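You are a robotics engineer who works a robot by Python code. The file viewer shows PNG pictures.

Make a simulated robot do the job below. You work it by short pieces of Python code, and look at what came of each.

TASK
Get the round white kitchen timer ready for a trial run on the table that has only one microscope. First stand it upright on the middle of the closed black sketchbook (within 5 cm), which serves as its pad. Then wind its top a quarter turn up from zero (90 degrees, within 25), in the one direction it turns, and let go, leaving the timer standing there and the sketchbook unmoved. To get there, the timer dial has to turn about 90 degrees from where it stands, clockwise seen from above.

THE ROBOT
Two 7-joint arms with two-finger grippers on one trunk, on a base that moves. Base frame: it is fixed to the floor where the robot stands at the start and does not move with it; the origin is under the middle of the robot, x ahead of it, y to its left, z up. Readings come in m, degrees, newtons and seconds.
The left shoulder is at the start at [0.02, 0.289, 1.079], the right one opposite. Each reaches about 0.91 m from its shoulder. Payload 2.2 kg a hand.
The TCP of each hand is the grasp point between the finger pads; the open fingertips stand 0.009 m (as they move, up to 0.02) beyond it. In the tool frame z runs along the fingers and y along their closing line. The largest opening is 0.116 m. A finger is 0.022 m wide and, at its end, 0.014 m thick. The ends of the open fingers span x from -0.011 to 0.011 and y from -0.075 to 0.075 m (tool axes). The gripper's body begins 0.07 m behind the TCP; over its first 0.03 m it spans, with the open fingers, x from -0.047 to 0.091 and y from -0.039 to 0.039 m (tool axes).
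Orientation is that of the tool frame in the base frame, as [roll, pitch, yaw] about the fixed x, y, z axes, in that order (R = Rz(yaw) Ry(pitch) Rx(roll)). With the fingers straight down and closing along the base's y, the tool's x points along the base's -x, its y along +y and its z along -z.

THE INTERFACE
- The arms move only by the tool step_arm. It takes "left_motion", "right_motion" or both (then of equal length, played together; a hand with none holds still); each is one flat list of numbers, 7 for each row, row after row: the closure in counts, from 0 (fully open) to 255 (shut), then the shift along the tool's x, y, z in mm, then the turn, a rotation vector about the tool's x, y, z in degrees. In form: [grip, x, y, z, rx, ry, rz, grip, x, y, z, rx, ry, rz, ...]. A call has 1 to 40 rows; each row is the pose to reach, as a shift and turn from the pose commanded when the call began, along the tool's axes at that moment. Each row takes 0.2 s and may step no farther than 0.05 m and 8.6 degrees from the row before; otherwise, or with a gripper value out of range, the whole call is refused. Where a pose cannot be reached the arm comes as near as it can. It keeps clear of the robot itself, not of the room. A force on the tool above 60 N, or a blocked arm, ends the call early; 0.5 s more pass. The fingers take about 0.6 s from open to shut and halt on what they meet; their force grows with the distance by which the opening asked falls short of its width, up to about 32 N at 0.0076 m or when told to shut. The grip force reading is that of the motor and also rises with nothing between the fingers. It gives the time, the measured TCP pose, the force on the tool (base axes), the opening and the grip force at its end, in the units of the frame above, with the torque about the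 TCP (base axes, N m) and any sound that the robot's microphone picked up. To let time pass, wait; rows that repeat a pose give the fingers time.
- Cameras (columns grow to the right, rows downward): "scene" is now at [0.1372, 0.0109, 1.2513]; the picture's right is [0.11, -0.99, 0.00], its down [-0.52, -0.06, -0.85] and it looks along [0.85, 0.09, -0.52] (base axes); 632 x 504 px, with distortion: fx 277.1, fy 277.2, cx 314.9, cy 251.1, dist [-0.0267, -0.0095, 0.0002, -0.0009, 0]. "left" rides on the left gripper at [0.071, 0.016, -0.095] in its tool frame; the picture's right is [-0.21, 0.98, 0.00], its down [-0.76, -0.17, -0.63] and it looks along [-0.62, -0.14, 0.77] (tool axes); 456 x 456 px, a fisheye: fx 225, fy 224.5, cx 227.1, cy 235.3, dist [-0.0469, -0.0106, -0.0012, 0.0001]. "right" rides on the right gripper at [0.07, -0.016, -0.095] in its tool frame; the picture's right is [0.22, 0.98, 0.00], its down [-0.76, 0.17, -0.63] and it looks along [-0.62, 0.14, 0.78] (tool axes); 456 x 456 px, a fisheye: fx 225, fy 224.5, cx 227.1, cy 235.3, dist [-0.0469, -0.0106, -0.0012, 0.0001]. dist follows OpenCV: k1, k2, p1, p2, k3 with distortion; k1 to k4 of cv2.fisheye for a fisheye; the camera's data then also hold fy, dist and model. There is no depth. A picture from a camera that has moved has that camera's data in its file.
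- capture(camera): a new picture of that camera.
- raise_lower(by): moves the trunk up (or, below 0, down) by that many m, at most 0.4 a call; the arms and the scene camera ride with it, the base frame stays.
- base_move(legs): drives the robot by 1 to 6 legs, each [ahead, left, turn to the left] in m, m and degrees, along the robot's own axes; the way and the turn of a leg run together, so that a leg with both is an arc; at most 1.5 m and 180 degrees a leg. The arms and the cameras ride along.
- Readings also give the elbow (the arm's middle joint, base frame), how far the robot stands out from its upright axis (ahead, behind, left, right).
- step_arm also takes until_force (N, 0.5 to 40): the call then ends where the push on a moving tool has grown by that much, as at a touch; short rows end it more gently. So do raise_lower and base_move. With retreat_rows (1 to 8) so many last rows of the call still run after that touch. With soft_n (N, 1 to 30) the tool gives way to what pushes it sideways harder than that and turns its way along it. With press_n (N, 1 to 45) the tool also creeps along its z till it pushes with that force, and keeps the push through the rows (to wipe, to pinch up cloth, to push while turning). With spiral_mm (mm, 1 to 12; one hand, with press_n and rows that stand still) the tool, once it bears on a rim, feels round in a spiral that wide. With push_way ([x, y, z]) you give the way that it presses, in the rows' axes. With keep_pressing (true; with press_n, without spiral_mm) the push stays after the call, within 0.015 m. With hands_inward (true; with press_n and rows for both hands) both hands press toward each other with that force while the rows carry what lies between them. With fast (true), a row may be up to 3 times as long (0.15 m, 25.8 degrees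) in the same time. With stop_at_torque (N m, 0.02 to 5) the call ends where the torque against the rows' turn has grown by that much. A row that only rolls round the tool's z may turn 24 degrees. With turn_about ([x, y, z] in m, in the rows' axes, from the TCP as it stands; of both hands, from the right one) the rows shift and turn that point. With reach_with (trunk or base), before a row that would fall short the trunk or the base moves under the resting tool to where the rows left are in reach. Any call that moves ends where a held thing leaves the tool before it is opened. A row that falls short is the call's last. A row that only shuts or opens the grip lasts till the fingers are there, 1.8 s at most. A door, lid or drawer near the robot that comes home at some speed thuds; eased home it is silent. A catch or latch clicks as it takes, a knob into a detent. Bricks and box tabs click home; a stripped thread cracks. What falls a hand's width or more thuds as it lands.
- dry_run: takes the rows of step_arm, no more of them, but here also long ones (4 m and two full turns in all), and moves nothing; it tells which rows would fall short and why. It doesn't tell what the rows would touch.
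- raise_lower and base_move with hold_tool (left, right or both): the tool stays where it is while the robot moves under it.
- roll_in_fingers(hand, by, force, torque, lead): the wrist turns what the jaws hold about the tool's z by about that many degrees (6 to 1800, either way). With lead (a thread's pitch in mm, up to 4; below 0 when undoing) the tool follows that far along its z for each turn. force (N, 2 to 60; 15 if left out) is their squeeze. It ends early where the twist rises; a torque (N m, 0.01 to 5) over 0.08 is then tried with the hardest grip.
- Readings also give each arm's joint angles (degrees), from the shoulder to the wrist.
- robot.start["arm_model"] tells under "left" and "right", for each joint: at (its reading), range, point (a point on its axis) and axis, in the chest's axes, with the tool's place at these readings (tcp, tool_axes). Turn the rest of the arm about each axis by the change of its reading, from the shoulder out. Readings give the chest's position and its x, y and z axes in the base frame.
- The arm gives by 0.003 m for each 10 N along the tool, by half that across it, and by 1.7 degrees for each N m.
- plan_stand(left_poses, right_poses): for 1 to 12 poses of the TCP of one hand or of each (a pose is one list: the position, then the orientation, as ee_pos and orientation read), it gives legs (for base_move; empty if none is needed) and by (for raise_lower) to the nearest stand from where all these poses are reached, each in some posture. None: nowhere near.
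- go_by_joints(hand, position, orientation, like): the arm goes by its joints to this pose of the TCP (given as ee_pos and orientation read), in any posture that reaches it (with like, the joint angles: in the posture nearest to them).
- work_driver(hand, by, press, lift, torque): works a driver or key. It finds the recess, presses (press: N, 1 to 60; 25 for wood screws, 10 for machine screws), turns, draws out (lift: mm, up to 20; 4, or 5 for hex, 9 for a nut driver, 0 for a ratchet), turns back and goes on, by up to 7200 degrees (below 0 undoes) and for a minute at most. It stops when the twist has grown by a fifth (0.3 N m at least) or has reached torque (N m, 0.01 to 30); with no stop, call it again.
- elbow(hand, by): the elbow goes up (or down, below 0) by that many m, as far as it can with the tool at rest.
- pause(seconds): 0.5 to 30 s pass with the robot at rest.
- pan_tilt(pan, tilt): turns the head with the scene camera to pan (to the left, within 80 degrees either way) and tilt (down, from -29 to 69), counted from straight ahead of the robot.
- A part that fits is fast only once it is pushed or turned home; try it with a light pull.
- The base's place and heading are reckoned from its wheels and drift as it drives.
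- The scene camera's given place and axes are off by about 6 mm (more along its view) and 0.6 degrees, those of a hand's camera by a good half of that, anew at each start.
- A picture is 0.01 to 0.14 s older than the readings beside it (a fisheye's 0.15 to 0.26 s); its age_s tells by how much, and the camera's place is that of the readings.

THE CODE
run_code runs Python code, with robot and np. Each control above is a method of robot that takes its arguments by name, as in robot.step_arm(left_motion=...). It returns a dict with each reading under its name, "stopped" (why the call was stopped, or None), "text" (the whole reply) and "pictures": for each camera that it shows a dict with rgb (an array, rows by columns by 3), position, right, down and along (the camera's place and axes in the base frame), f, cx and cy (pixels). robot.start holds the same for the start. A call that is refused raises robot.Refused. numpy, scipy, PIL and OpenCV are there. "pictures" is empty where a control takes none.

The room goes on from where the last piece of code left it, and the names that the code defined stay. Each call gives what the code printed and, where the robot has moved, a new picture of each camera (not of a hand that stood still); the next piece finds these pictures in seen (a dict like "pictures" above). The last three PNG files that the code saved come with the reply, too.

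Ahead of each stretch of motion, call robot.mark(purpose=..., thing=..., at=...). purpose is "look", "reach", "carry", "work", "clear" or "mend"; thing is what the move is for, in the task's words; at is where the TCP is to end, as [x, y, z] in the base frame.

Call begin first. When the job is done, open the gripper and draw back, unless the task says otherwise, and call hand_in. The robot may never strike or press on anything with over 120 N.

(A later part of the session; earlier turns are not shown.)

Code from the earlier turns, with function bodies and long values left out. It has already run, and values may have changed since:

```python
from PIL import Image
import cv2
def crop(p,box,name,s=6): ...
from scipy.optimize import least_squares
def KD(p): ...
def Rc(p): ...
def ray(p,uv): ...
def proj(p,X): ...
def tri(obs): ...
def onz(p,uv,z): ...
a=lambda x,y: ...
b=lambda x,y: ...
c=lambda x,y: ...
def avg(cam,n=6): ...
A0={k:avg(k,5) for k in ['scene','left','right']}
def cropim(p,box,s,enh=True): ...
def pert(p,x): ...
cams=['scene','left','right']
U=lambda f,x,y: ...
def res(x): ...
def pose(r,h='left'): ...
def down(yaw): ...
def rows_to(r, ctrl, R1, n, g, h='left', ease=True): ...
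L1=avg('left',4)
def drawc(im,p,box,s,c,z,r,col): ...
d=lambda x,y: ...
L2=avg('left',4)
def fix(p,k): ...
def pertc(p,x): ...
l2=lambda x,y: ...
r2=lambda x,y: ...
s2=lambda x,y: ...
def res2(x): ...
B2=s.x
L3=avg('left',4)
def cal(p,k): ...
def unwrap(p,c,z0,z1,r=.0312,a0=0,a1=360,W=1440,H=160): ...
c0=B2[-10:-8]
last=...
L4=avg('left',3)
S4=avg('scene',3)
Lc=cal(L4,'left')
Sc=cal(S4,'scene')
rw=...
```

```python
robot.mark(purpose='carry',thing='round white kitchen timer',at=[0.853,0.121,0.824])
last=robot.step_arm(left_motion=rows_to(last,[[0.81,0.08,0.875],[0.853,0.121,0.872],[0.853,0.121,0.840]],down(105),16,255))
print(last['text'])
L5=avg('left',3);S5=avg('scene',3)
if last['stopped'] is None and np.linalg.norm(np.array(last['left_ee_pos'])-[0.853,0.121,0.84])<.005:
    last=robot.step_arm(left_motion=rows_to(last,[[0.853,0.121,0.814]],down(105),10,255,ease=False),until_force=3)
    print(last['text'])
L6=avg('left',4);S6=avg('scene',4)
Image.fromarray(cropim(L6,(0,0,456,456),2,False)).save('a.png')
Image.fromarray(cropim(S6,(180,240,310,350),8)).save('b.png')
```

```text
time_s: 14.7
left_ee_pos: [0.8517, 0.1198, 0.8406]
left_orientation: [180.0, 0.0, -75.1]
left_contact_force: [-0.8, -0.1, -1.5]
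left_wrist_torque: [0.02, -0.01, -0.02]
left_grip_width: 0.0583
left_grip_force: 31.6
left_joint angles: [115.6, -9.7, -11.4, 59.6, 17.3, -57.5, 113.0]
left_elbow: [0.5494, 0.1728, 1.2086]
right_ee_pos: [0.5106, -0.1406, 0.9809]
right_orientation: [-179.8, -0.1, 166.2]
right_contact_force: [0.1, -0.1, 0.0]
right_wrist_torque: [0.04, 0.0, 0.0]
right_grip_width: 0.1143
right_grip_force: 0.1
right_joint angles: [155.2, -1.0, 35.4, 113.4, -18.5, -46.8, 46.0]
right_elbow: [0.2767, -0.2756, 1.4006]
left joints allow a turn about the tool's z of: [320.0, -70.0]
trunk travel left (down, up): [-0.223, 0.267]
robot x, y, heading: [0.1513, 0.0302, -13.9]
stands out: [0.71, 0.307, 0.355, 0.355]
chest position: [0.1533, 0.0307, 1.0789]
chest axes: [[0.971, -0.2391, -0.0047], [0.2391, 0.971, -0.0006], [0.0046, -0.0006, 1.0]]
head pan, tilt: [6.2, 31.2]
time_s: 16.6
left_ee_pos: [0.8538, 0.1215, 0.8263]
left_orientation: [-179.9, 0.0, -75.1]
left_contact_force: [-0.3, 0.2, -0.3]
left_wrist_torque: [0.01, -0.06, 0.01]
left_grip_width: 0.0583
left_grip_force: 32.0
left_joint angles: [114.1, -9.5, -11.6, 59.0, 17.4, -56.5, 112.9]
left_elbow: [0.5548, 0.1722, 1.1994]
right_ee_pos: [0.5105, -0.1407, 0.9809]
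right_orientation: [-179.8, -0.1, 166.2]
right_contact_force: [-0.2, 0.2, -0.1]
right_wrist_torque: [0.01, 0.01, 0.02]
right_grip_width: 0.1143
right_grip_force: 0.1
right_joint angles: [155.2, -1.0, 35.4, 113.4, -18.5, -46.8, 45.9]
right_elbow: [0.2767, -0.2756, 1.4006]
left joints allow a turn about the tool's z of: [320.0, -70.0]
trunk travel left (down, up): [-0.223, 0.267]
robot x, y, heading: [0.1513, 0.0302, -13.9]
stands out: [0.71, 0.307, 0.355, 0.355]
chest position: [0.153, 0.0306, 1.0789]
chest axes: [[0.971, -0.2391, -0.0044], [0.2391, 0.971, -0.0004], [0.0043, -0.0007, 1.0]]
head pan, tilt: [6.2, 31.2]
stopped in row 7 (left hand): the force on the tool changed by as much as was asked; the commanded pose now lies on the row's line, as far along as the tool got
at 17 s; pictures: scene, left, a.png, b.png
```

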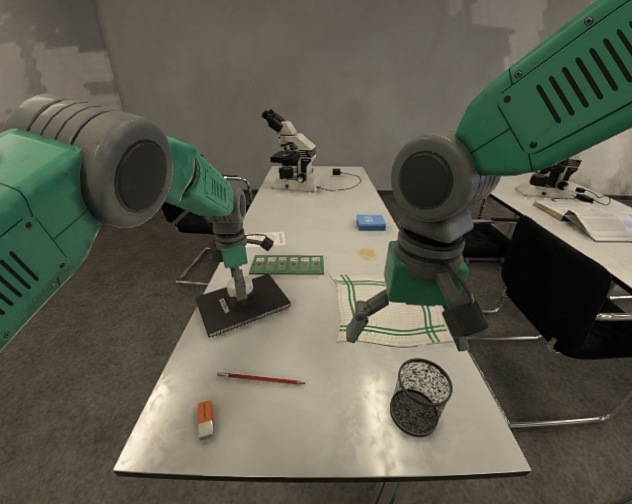

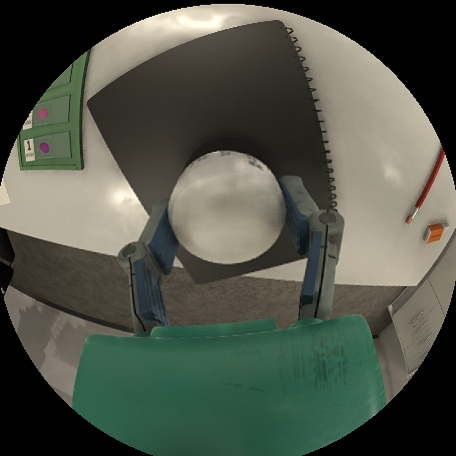

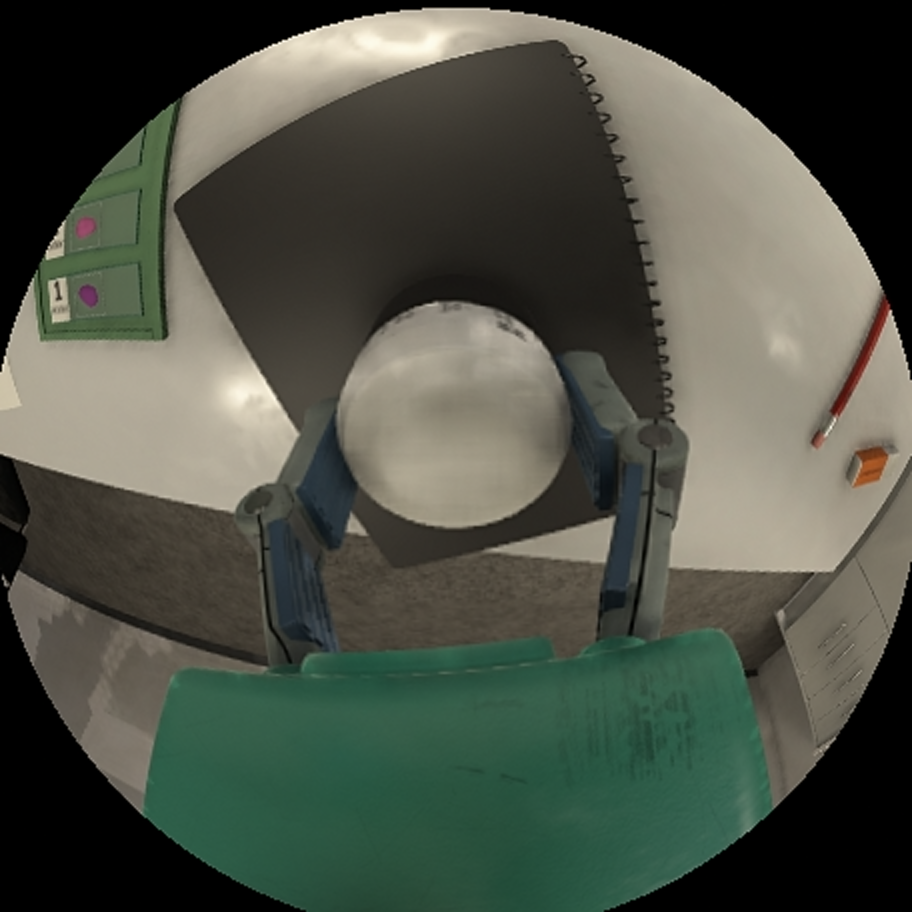

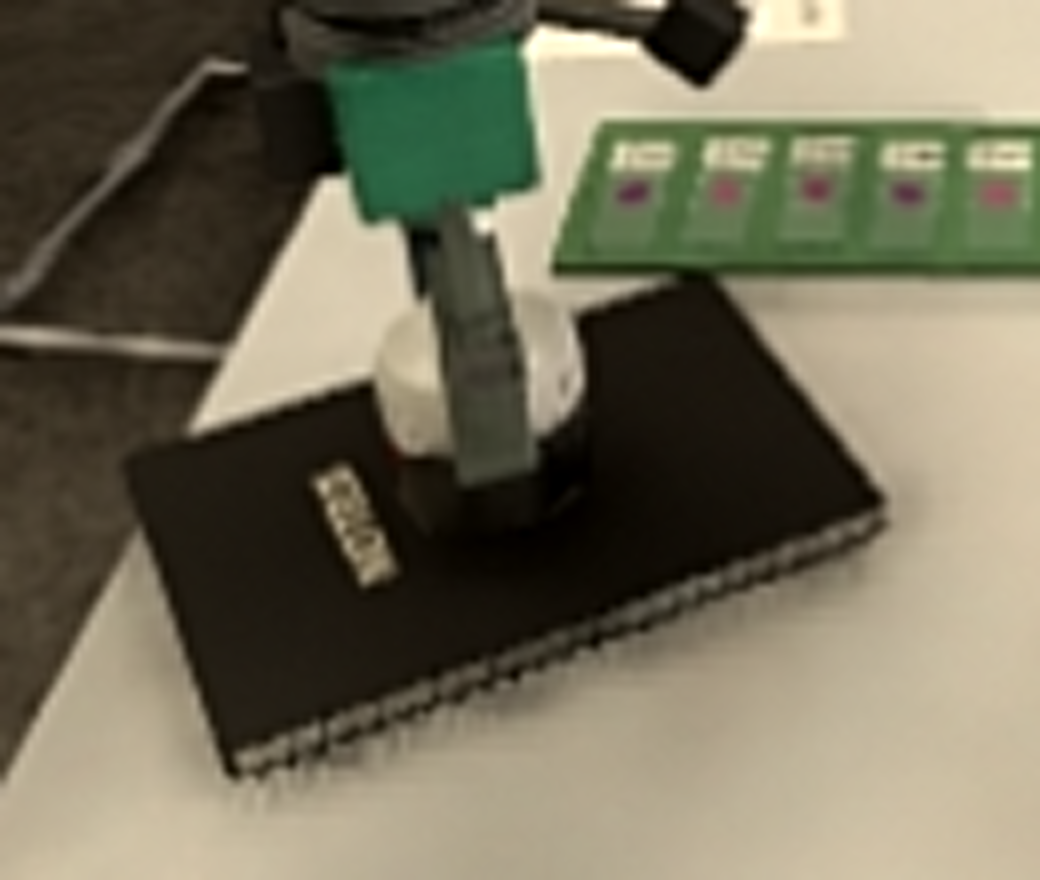

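```python
placed=last;p6,R6=pose(last);Lc=cal(L6,'left');Sc=cal(S6,'scene')
zb=.765
cs=[onz(Lc,(u/2-.5,v/2-.5),zb) for u,v in[(564,39),(173,205),(396,569)]];print(np.round(cs,4),'middle',((cs[0]+cs[2])/2).round(4))
for nm_,C in(('cal',Lc),('raw',L6)):
  for n,z,ll in [('wide',p6[2]-.013,[(337,420),(571,418),(455,528),(370,495),(540,495)]),('seam',p6[2]-.028,[(455,301),(400,312),(510,314),(370,338),(540,342)]),('bot',zb,[(455,274),(405,288),(505,287),(380,312),(530,312)])]:
    Q=np.array([onz(C,(u/2-.5,v/2-.5),z)[:2] for u,v in ll])
    f=least_squares(lambda x:np.linalg.norm(Q-x[:2],axis=1)-x[2],[.853,.12,.03]);print(nm_,n,f.x.round(4),R6.inv().apply(np.r_[f.x[:2]-p6[:2],0]).round(4))
S6=avg('scene',8)
box=(215,262,265,312);im=cropim(S6,box,20);im=(255*(im/255.)**.6).astype(np.uint8);Image.fromarray(im).save('a.png')
for z,r in[(p6[2]-.013,.0315),(p6[2]-.028,.031),(zb,.031)]: drawc(im,Sc,box,20,p6[:2],z,r,(0,255,255))
for x in(-.0105,.0105):
    for z in np.linspace(-.02,.022,12):
        u,v=proj(Sc,p6+R6.apply([x,.044,z]))[0];cv2.circle(im,(int((u+.5-box[0])*20),int((v+.5-box[1])*20)),2,(255,0,0),-1)
Image.fromarray(im).save('b.png')
```

```text
[[ 0.8255 -0.0061  0.765 ]
 [ 0.9632  0.0551  0.765 ]
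 [ 0.8788  0.2462  0.765 ]] middle [0.8521 0.1201 0.765 ]
cal wide [0.8536 0.1282 0.0333] [-0.0065 -0.0016  0.    ]
cal seam [0.8543 0.1221 0.0312] [-0.0005 -0.0007  0.    ]
cal bot [0.8537 0.1236 0.0324] [-0.0021 -0.0004  0.    ]
raw wide [0.8527 0.1277 0.0354] [-0.0063 -0.0005  0.    ]
raw seam [0.8533 0.1205 0.0327] [ 0.0009  0.0007 -0.    ]
raw bot [0.8527 0.1215 0.0337] [-0.0003  0.001  -0.    ]
at 17 s; pictures: a.png, b.png
```

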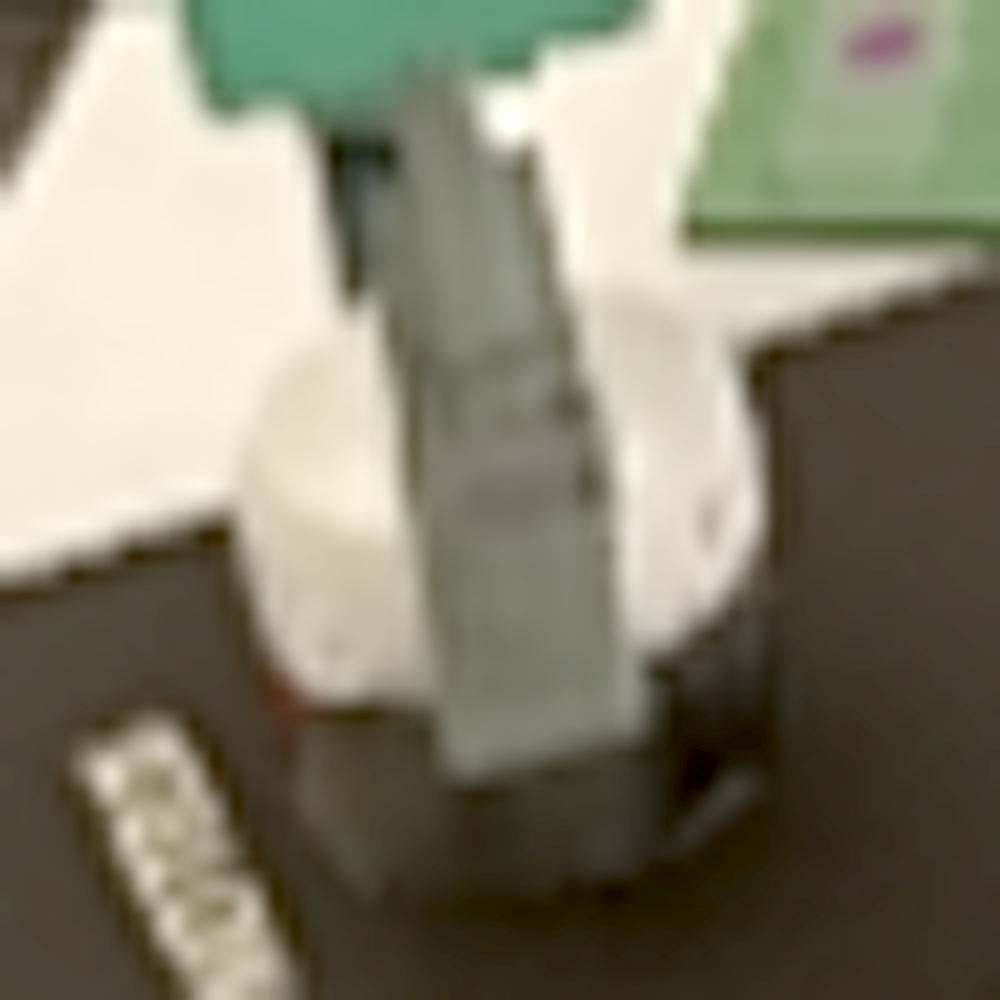

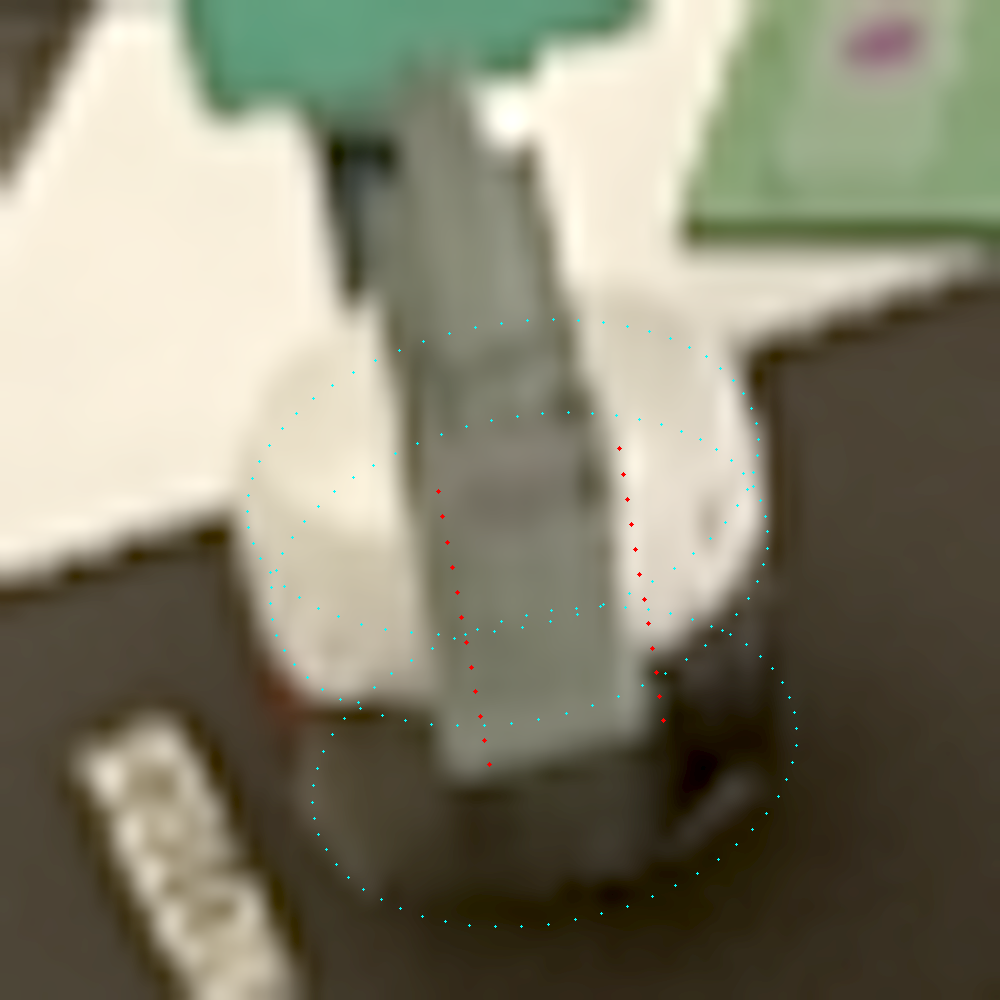

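```python
robot.mark(purpose='carry',thing='round white kitchen timer',at=[0.854,0.121,0.826])
last=robot.step_arm(left_motion=[95,0,0,0,0,0,0])
print(last['text'])
L7=avg('left',4);S7=avg('scene',6)
Image.fromarray(cropim(L7,(108,110,358,360),4)).save('a.png')
im=cropim(S7,box,20);Image.fromarray((255*(im/255.)**.6).astype(np.uint8)).save('b.png')
```

```text
time_s: 17.4
left_ee_pos: [0.8536, 0.1211, 0.8266]
left_orientation: [179.9, 0.0, -75.1]
left_contact_force: [-0.7, -0.6, -0.5]
left_mean force: [0.3, 0.1, -0.35]
left_wrist_torque: [-0.01, 0.02, 0.01]
left_grip_width: 0.0713
left_grip_force: 0.0
left_joint angles: [114.1, -9.5, -11.5, 58.9, 17.4, -56.7, 113.0]
left_elbow: [0.5548, 0.1722, 1.1994]
right_ee_pos: [0.5106, -0.1407, 0.9809]
right_orientation: [-179.8, -0.1, 166.2]
right_contact_force: [0.4, 0.0, 0.6]
right_mean force: [0.04, -0.02, -0.19]
right_wrist_torque: [0.02, -0.01, -0.01]
right_grip_width: 0.1143
right_grip_force: 0.1
right_joint angles: [155.2, -1.0, 35.4, 113.4, -18.5, -46.8, 45.9]
right_elbow: [0.2767, -0.2756, 1.4006]
left joints allow a turn about the tool's z of: [320.0, -70.0]
trunk travel left (down, up): [-0.223, 0.267]
robot x, y, heading: [0.1513, 0.0302, -13.9]
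stands out: [0.714, 0.307, 0.355, 0.355]
chest position: [0.1532, 0.0306, 1.0789]
chest axes: [[0.971, -0.2391, -0.0045], [0.2391, 0.971, -0.0005], [0.0045, -0.0006, 1.0]]
head pan, tilt: [6.2, 31.2]
at 17 s; pictures: scene, left, a.png, b.png
```

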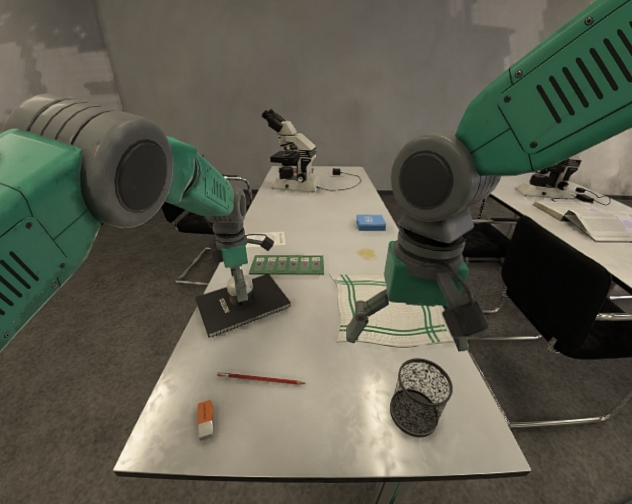

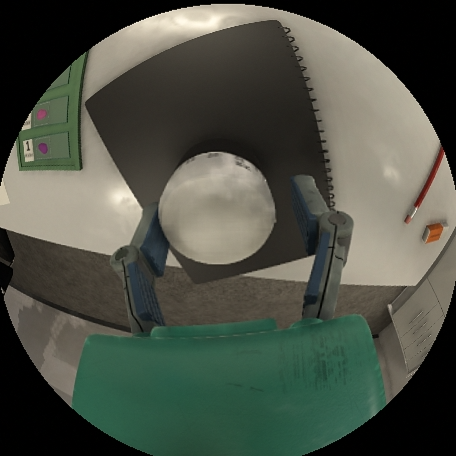

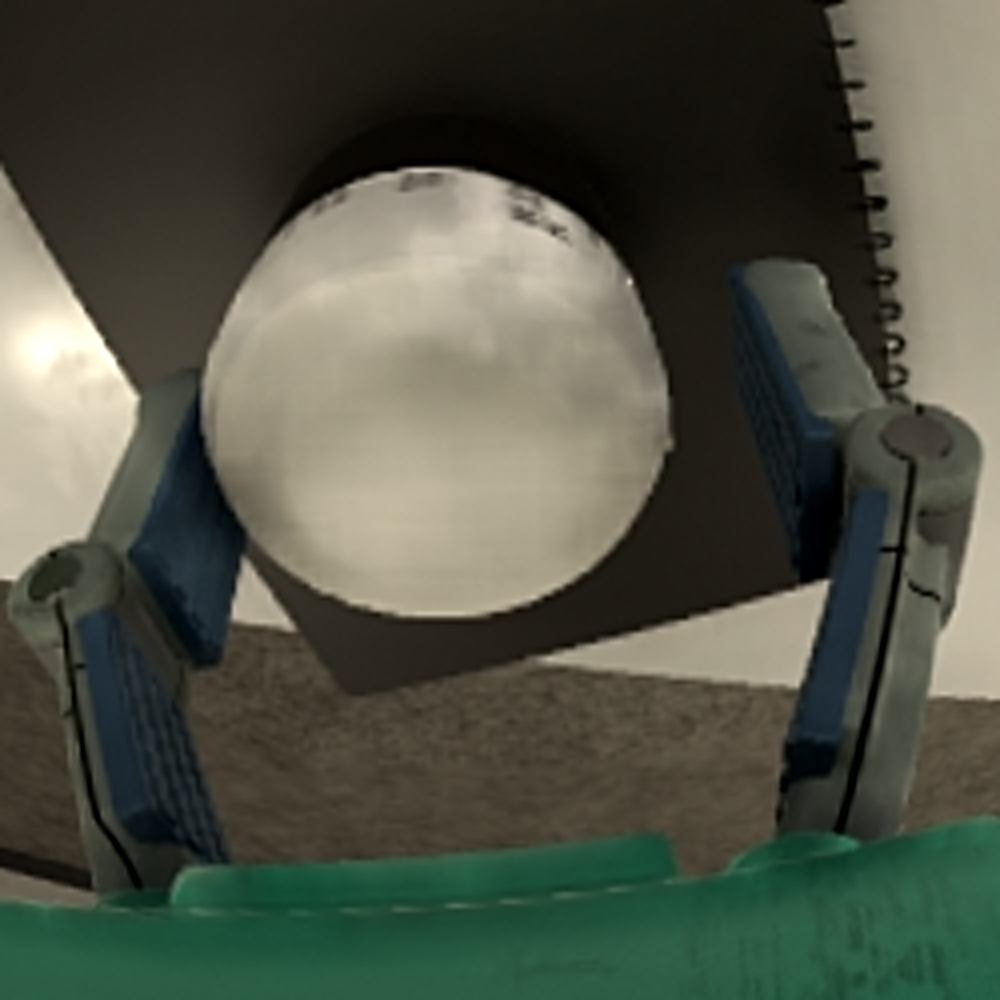

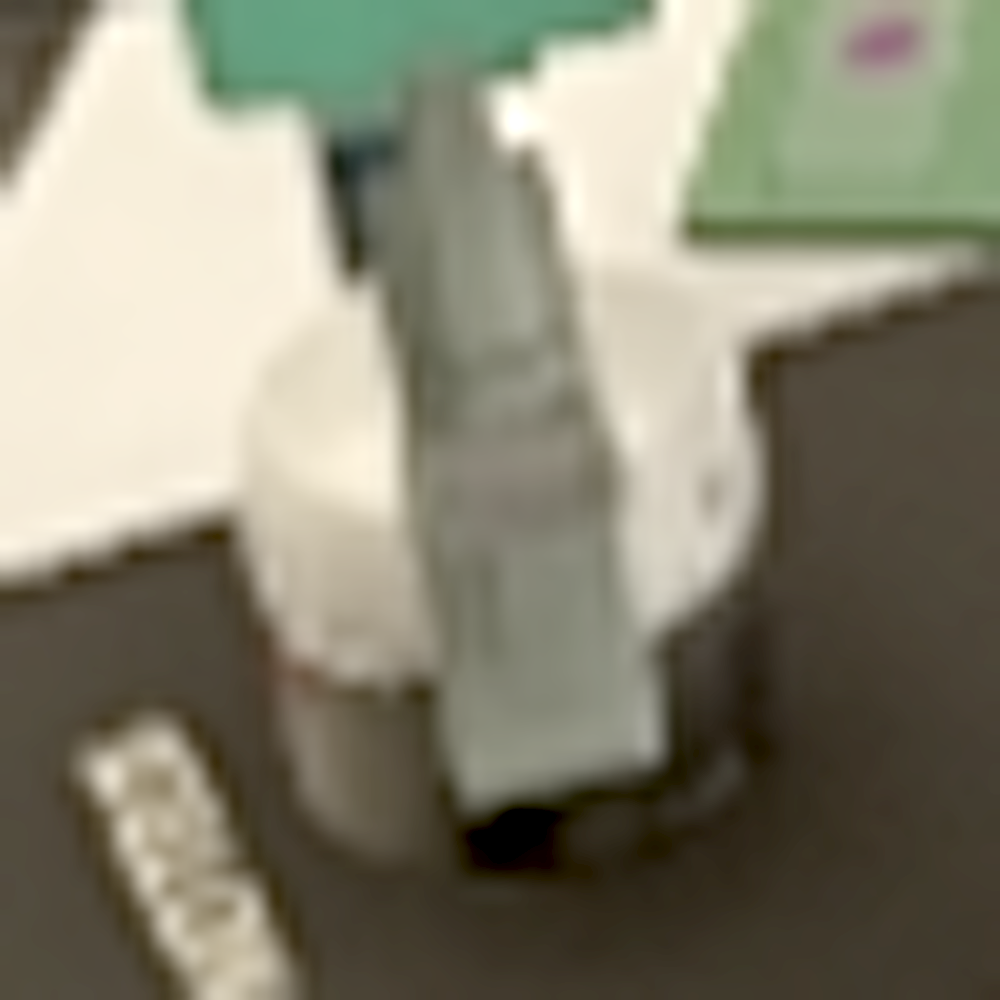

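```python
p7,R7=pose(last)
def edge(p,c,angs,r0=35,r1=75):
    g=np.asarray(p['rgb'],np.float32).mean(2);out=[]
    for a_ in angs:
        rr=np.arange(r0,r1,.1);u=c[0]+rr*np.cos(np.radians(a_));v=c[1]-rr*np.sin(np.radians(a_))
        x=cv2.remap(g,u[None].astype(np.float32),v[None].astype(np.float32),cv2.INTER_CUBIC)[0];dd=x[10:]-x[:-10];i=dd.argmin()+5;out.append((u[i],v[i]))
    return out
for nm_,Lx,(pp,RR),c_ in(('6',L6,(p6,R6),(227,208)),('7',L7,(p7,R7),(217,208))):
    C=cal(Lx,'left')
    for n,z,an in(('seam',p6[2]-.028,range(45,136,5)),('sh',p6[2]-.0048,range(225,316,5))):
        Q=np.array([onz(C,uv,z)[:2] for uv in edge(Lx,c_,an)])
        f=least_squares(lambda x:np.linalg.norm(Q-x[:2],axis=1)-(.031 if n=='seam' else .028),[.853,.12]);print(nm_,n,f.x.round(4),R7.inv().apply(np.r_[f.x[:2]-pp[:2],0]).round(4),np.std(f.fun).round(4))
Lc=cal(L7,'left');print(onz(Lc,(85,102.5),zb),onz(cal(L6,'left'),(86,102),zb))
Image.fromarray(np.hstack([cropim(x,(60,0,340,300),3,False) for x in (L6,L7)])).save('a.png')
```

```text
6 seam [0.8542 0.1223] [-0.0007 -0.0006 -0.    ] 0.0002
6 sh [0.8537 0.1259] [-0.0042 -0.001  -0.    ] 0.0002
7 seam [0.8606 0.1249] [-0.0019 -0.0077 -0.    ] 0.0002
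7 sh [0.8603 0.1284] [-0.0053 -0.0083 -0.    ] 0.0003
[0.96440685 0.05659042 0.765     ] [0.96316435 0.05508598 0.765     ]
at 17 s; pictures: a.png
```

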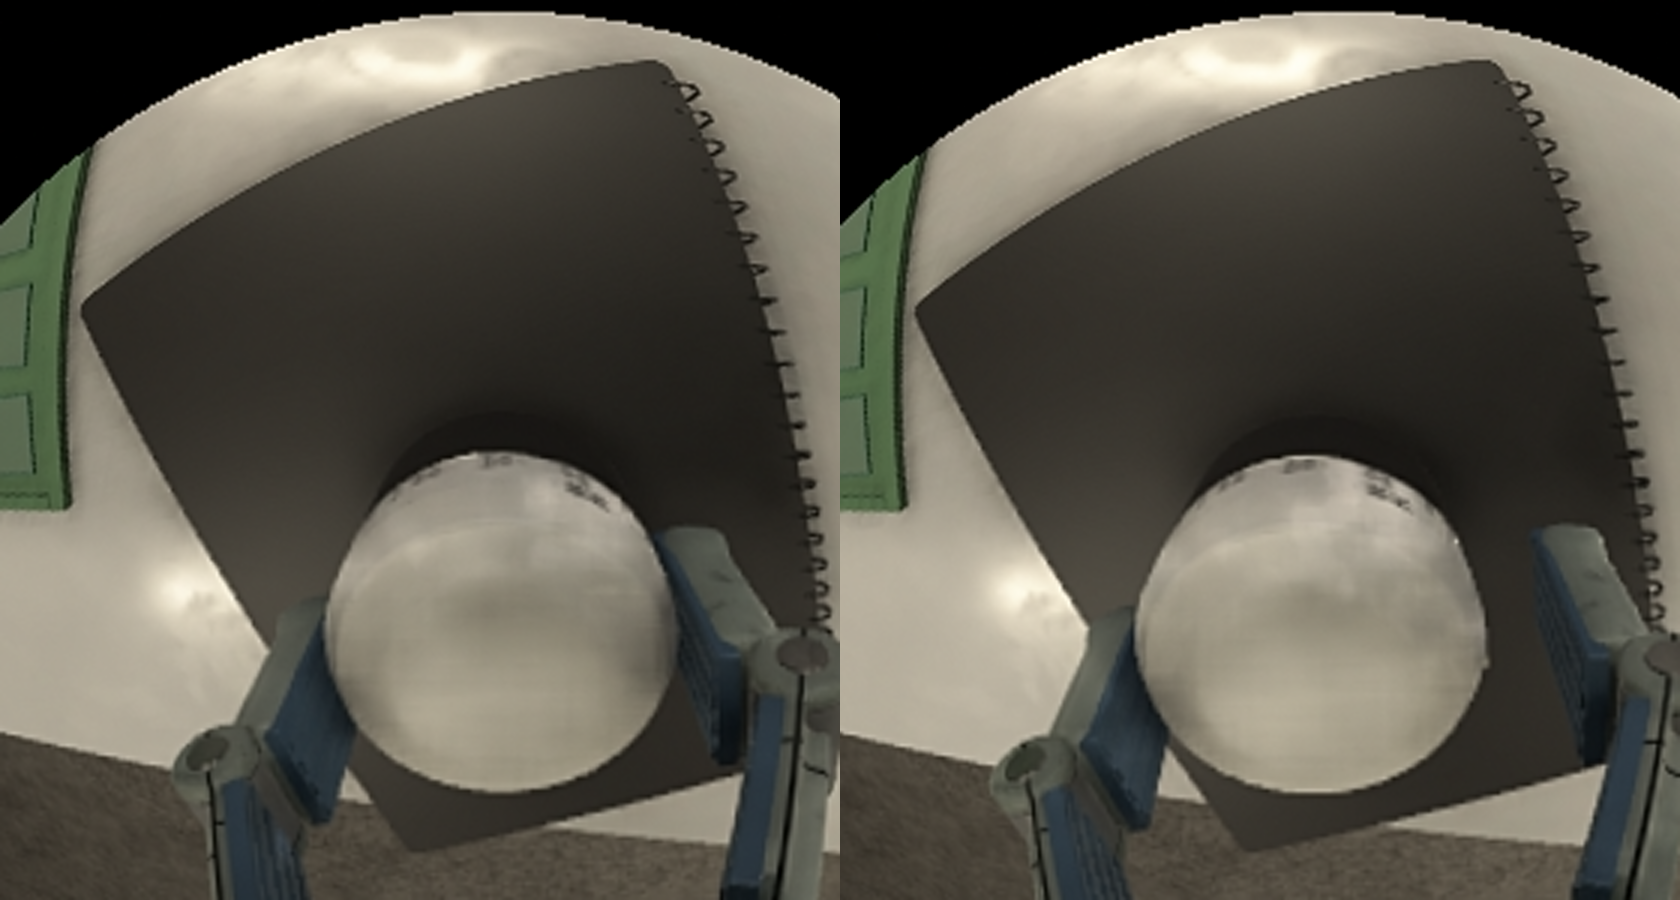

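```python
robot.mark(purpose='reach',thing='timer top (dial)',at=[0.860,0.1235,0.828])
last=robot.step_arm(left_motion=[95,-.3,-3.5,-.7,0,0,0, 95,-.6,-6.8,-1.3,0,0,0])
print(last['text'])
L8=avg('left',3);p8,R8=pose(last);C=cal(L8,'left')
for n,z,an in(('seam',p6[2]-.028,range(45,136,5)),('sh',p6[2]-.0048,range(225,316,5))):
    Q=np.array([onz(C,uv,z)[:2] for uv in edge(L8,(225,208),an)])
    f=least_squares(lambda x:np.linalg.norm(Q-x[:2],axis=1)-(.031 if n=='seam' else .028),[.853,.12]);print(n,f.x.round(4),R8.inv().apply(np.r_[f.x[:2]-p8[:2],0]).round(4),np.std(f.fun).round(4))
Image.fromarray(cropim(L8,(108,110,358,360),4)).save('a.png')
```

```text
time_s: 18.1
left_ee_pos: [0.857, 0.1243, 0.8274]
left_orientation: [179.9, 0.1, -75.1]
left_contact_force: [-0.5, -0.1, -0.1]
left_wrist_torque: [-0.03, 0.01, -0.01]
left_grip_width: 0.0713
left_grip_force: 0.1
left_joint angles: [113.1, -9.0, -11.9, 56.9, 17.1, -57.9, 113.0]
left_elbow: [0.5617, 0.1761, 1.1946]
right_ee_pos: [0.5107, -0.1406, 0.9809]
right_orientation: [-179.8, -0.1, 166.2]
right_contact_force: [-0.5, -0.2, 0.3]
right_wrist_torque: [-0.01, -0.05, -0.01]
right_grip_width: 0.1143
right_grip_force: 0.1
right_joint angles: [155.2, -1.0, 35.4, 113.4, -18.5, -46.8, 45.9]
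right_elbow: [0.2767, -0.2756, 1.4006]
left joints allow a turn about the tool's z of: [320.0, -70.0]
trunk travel left (down, up): [-0.223, 0.267]
robot x, y, heading: [0.1513, 0.0302, -13.9]
stands out: [0.719, 0.307, 0.355, 0.355]
chest position: [0.1533, 0.0307, 1.0789]
chest axes: [[0.971, -0.2391, -0.0046], [0.2391, 0.971, -0.0006], [0.0046, -0.0005, 1.0]]
head pan, tilt: [6.2, 31.2]
seam [0.8625 0.1246] [ 0.0011 -0.0054 -0.    ] 0.001
sh [0.8606 0.128 ] [-0.0027 -0.0044 -0.    ] 0.0032
at 18 s; pictures: scene, left, a.png
```

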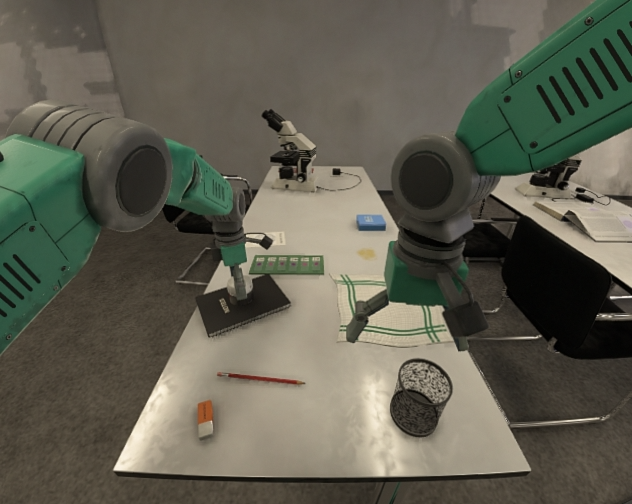

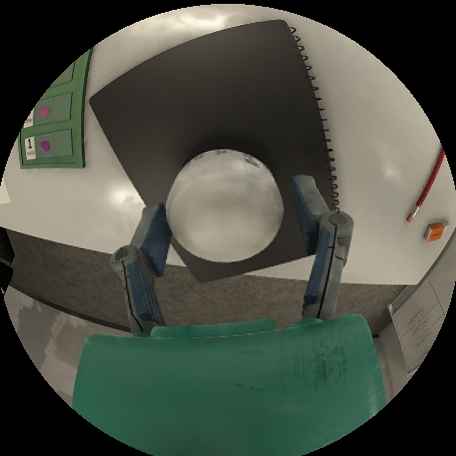

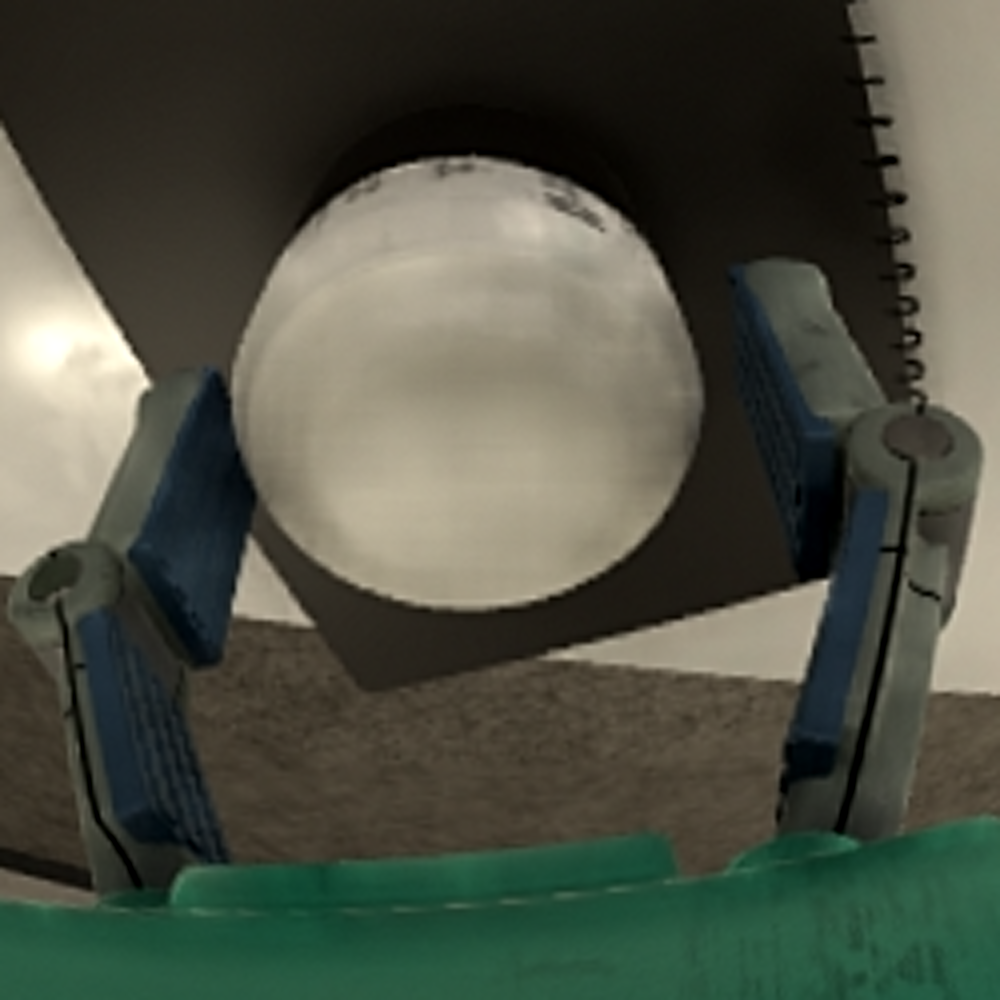

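```python
S8=avg('scene',6)
robot.mark(purpose='work',thing='timer top (dial)',at=[0.859,0.1235,0.827])
last=robot.step_arm(left_motion=[115,.6,-1.2,0,0,0,0, 255,.6,-1.2,0,0,0,0])
print({k:v for k,v in last.items() if k.startswith('left') or k=='stopped'});pre=last
L9=avg('left',3);S9=avg('scene',6)
if last['stopped'] is None and .055<last['left_grip_width']<.063:
    rw=[255,0,0,0,0,0,0]*3;n=12
    for i in range(1,n+1): rw+=[255,0,0,0,0,0,float(91*(.5-.5*np.cos(np.pi*i/n)))]
    last=robot.step_arm(left_motion=rw,press_n=14,stop_at_torque=0.6)
    print(last['text'])
L10=avg('left',4);S10=avg('scene',6)
gam=lambda im:(255*(im/255.)**.6).astype(np.uint8)
Image.fromarray(np.hstack([gam(cropim(x,(128,110,328,310),4)) for x in(L9,L10)])).save('a.png')
Image.fromarray(np.hstack([gam(cropim(x,box,16)) for x in(S9,S10)])).save('b.png')
```

```text
{'stopped': None, 'left_ee_pos': [0.8617, 0.1238, 0.8275], 'left_orientation': [180.0, -0.1, -75.1], 'left_contact_force': [0.1, -0.3, 0.1], 'left_wrist_torque': [-0.04, 0.03, 0.0], 'left_grip_width': 0.0588, 'left_grip_force': 31.9, 'left_joint angles': [112.9, -8.9, -11.9, 56.3, 17.1, -58.0, 113.1], 'left_elbow': [0.5584, 0.1758, 1.192], "left joints allow a turn about the tool's z of": [320.0, -70.0]}
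time_s: 22.6
left_ee_pos: [0.8613, 0.122, 0.8279]
left_orientation: [179.9, 0.3, -165.6]
left_contact_force: [1.4, 0.2, 14.7]
left_wrist_torque: [0.22, 0.17, 0.04]
left_grip_width: 0.0588
left_grip_force: 32.0
left_joint angles: [112.9, -1.0, 4.1, 55.4, -4.4, -57.1, 33.2]
left_elbow: [0.5721, 0.2166, 1.1928]
right_ee_pos: [0.5101, -0.1396, 0.9822]
right_orientation: [-179.9, 0.0, 166.2]
right_contact_force: [0.3, -0.4, -0.9]
right_wrist_torque: [0.01, -0.01, -0.04]
right_grip_width: 0.1143
right_grip_force: 0.0
right_joint angles: [155.0, -1.0, 35.3, 113.3, -18.5, -46.8, 45.9]
right_elbow: [0.2744, -0.2692, 1.3987]
left joints allow a turn about the tool's z of: [220.0, -160.0]
trunk travel left (down, up): [-0.223, 0.267]
robot x, y, heading: [0.1513, 0.0302, -13.9]
stands out: [0.719, 0.307, 0.347, 0.356]
chest position: [0.1526, 0.0309, 1.0781]
chest axes: [[0.971, -0.2391, -0.0026], [0.2391, 0.971, 0.0001], [0.0025, -0.0007, 1.0]]
head pan, tilt: [6.2, 31.2]
at 23 s; pictures: scene, left, a.png, b.png
```

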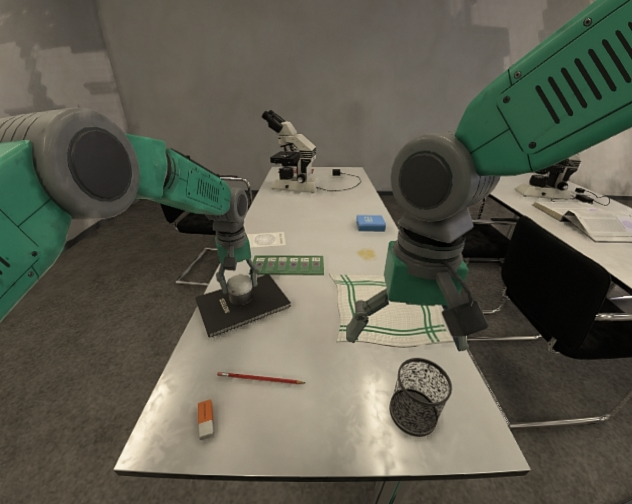

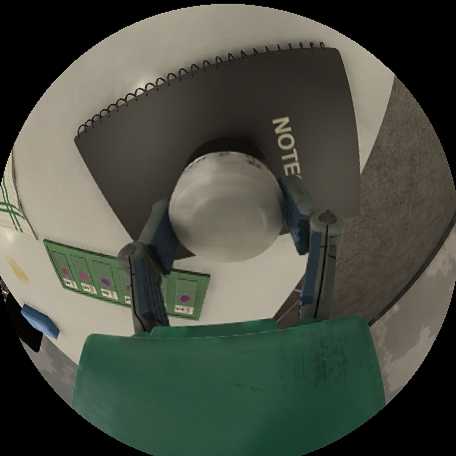

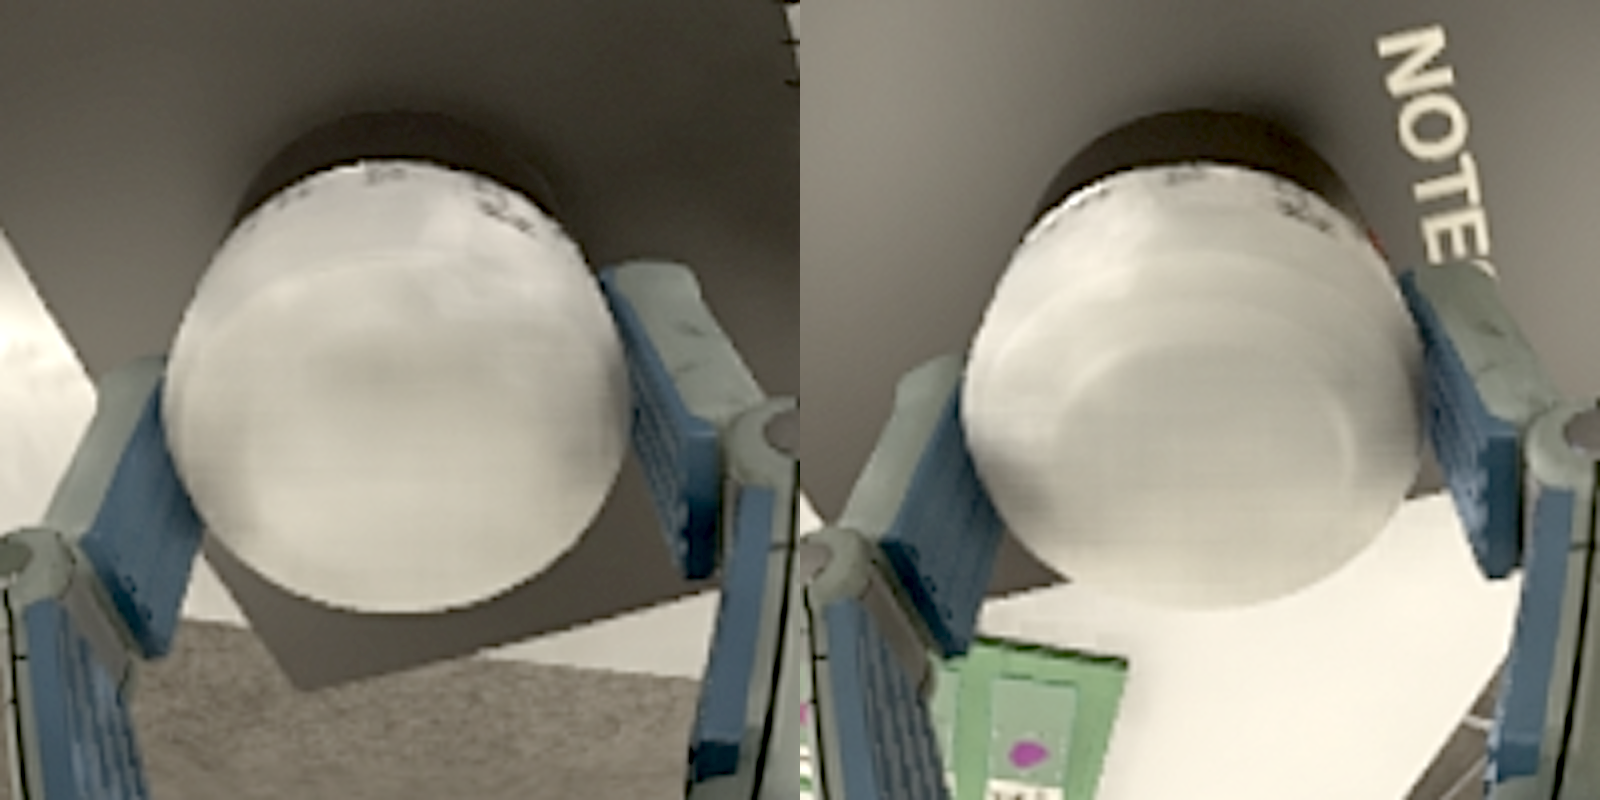

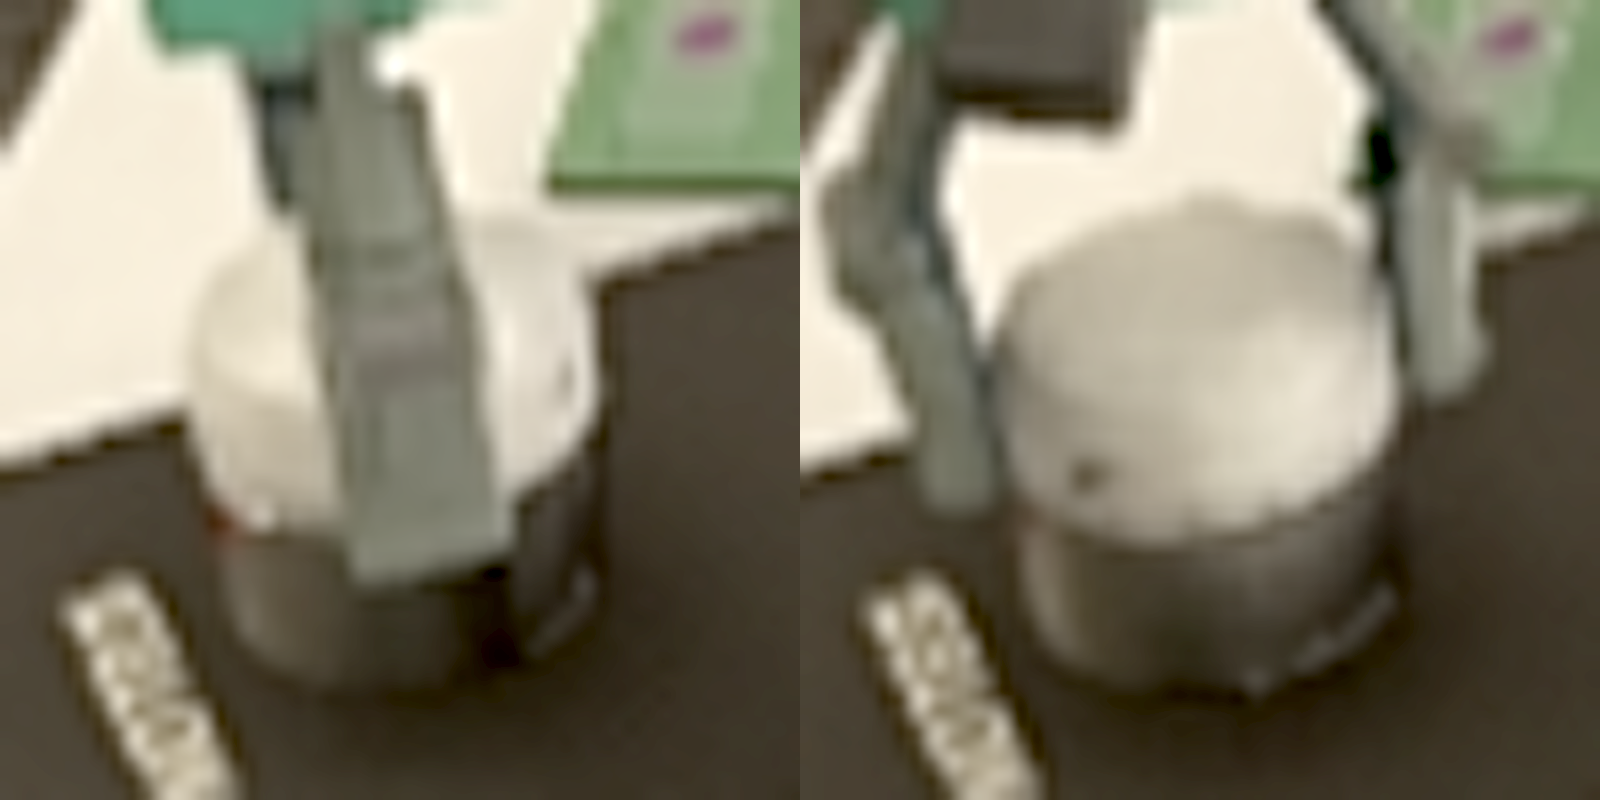

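```python
p10,R10=pose(last);C=cal(L10,'left')
Q=np.array([onz(C,uv,p6[2]-.028)[:2] for uv in edge(L10,(227,208),range(70,136,5),45,70)])
cc=least_squares(lambda x:np.linalg.norm(Q-x[:2],axis=1)-.031,[.86,.12]).x;print(cc)
az=lambda X,c:np.degrees(np.arctan2(X[1]-c[1],X[0]-c[0]))%360
X=onz(C,(128+575/4-.5,110+240/4-.5),p6[2]-.030);print('pointer',az(X,cc),np.linalg.norm(X[:2]-cc))
X=onz(C,(128+508/4-.5,110+215/4-.5),p6[2]-.0165);print('20',az(X,cc),np.linalg.norm(X[:2]-cc))
p9,_=pose(pre);X=onz(cal(L9,'left'),(128+508/4-.5,110+215/4-.5),p6[2]-.0165);print('20 before',az(X,p9))
```

```text
[0.86336291 0.12054338]
pointer 129.24381672153484 0.03266229808385494
20 155.35215399549446 0.03156177294793861
20 before 246.30297937716676
at 23 s; pictures: none, as the robot has not moved
```

```python
robot.mark(purpose='clear',thing='round white kitchen timer',at=[0.77,0.17,0.92])
last=robot.step_arm(left_motion=[255,0,0,-2,0,0,0, 130,0,0,-3.2,0,0,0, 118,0,0,-3.8,0,0,0, 90,0,0,-4.3,0,0,0, 50,0,0,-5,0,0,0, 20,0,0,-8,0,0,0])
print({k:v for k,v in last.items() if k.startswith('left') or k=='stopped'})
if last['left_grip_width']>.085:
    last=robot.step_arm(left_motion=rows_to(last,[[0.861,0.122,0.90],[0.84,0.135,0.92],[0.77,0.17,0.92]],down(10),9,0))
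    print(last['text'])
L11=avg('left',5);S11=avg('scene',6)
Image.fromarray(cropim(L11,(0,0,456,456),2,False)).save('a.png')
Image.fromarray(np.hstack([gam(cropim(x,(180,240,310,350),6)) for x in(S4,S11)])).save('b.png')
u,v=proj(cal(L11,'left'),[.862,.121,.8])[0].astype(int);bx=(u-45,v-45,u+45,v+45);print(bx)
Image.fromarray(gam(cropim(L11,bx,10))).save('c.png')
```

```text
{'stopped': None, 'left_ee_pos': [0.8592, 0.1234, 0.8276], 'left_orientation': [180.0, 0.0, -166.0], 'left_contact_force': [-0.6, 0.4, 0.1], 'left_wrist_torque': [0.01, 0.0, 0.0], 'left_grip_width': 0.1059, 'left_grip_force': 0.0, 'left_joint angles': [113.7, -0.9, 4.2, 56.8, -4.4, -56.7, 32.9], 'left_elbow': [0.5746, 0.2142, 1.1953], "left joints allow a turn about the tool's z of": [230.0, -160.0]}
time_s: 26.6
left_ee_pos: [0.7717, 0.1711, 0.9197]
left_orientation: [-179.8, -0.2, -170.0]
left_contact_force: [0.2, 0.3, -0.1]
left_wrist_torque: [0.0, 0.02, 0.03]
left_grip_width: 0.1146
left_grip_force: 0.0
left_joint angles: [137.1, 2.7, 3.7, 87.4, -5.6, -49.8, 28.4]
left_elbow: [0.5032, 0.2572, 1.3258]
right_ee_pos: [0.5112, -0.1389, 0.9807]
right_orientation: [-179.8, -0.1, 166.2]
right_contact_force: [-0.3, 0.2, 0.3]
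right_wrist_torque: [-0.05, 0.01, -0.02]
right_grip_width: 0.1143
right_grip_force: 0.0
right_joint angles: [155.1, -1.0, 35.3, 113.3, -18.5, -46.8, 45.9]
right_elbow: [0.2755, -0.2707, 1.402]
left joints allow a turn about the tool's z of: [240.0, -120.0]
trunk travel left (down, up): [-0.223, 0.267]
robot x, y, heading: [0.1513, 0.0302, -13.9]
stands out: [0.621, 0.307, 0.357, 0.355]
chest position: [0.1529, 0.0324, 1.079]
chest axes: [[0.971, -0.2391, -0.0041], [0.2391, 0.971, -0.0009], [0.0041, -0.0001, 1.0]]
head pan, tilt: [6.2, 31.2]
(np.int64(142), np.int64(184), np.int64(232), np.int64(274))
at 27 s; pictures: scene, left, a.png, b.png, c.png
```

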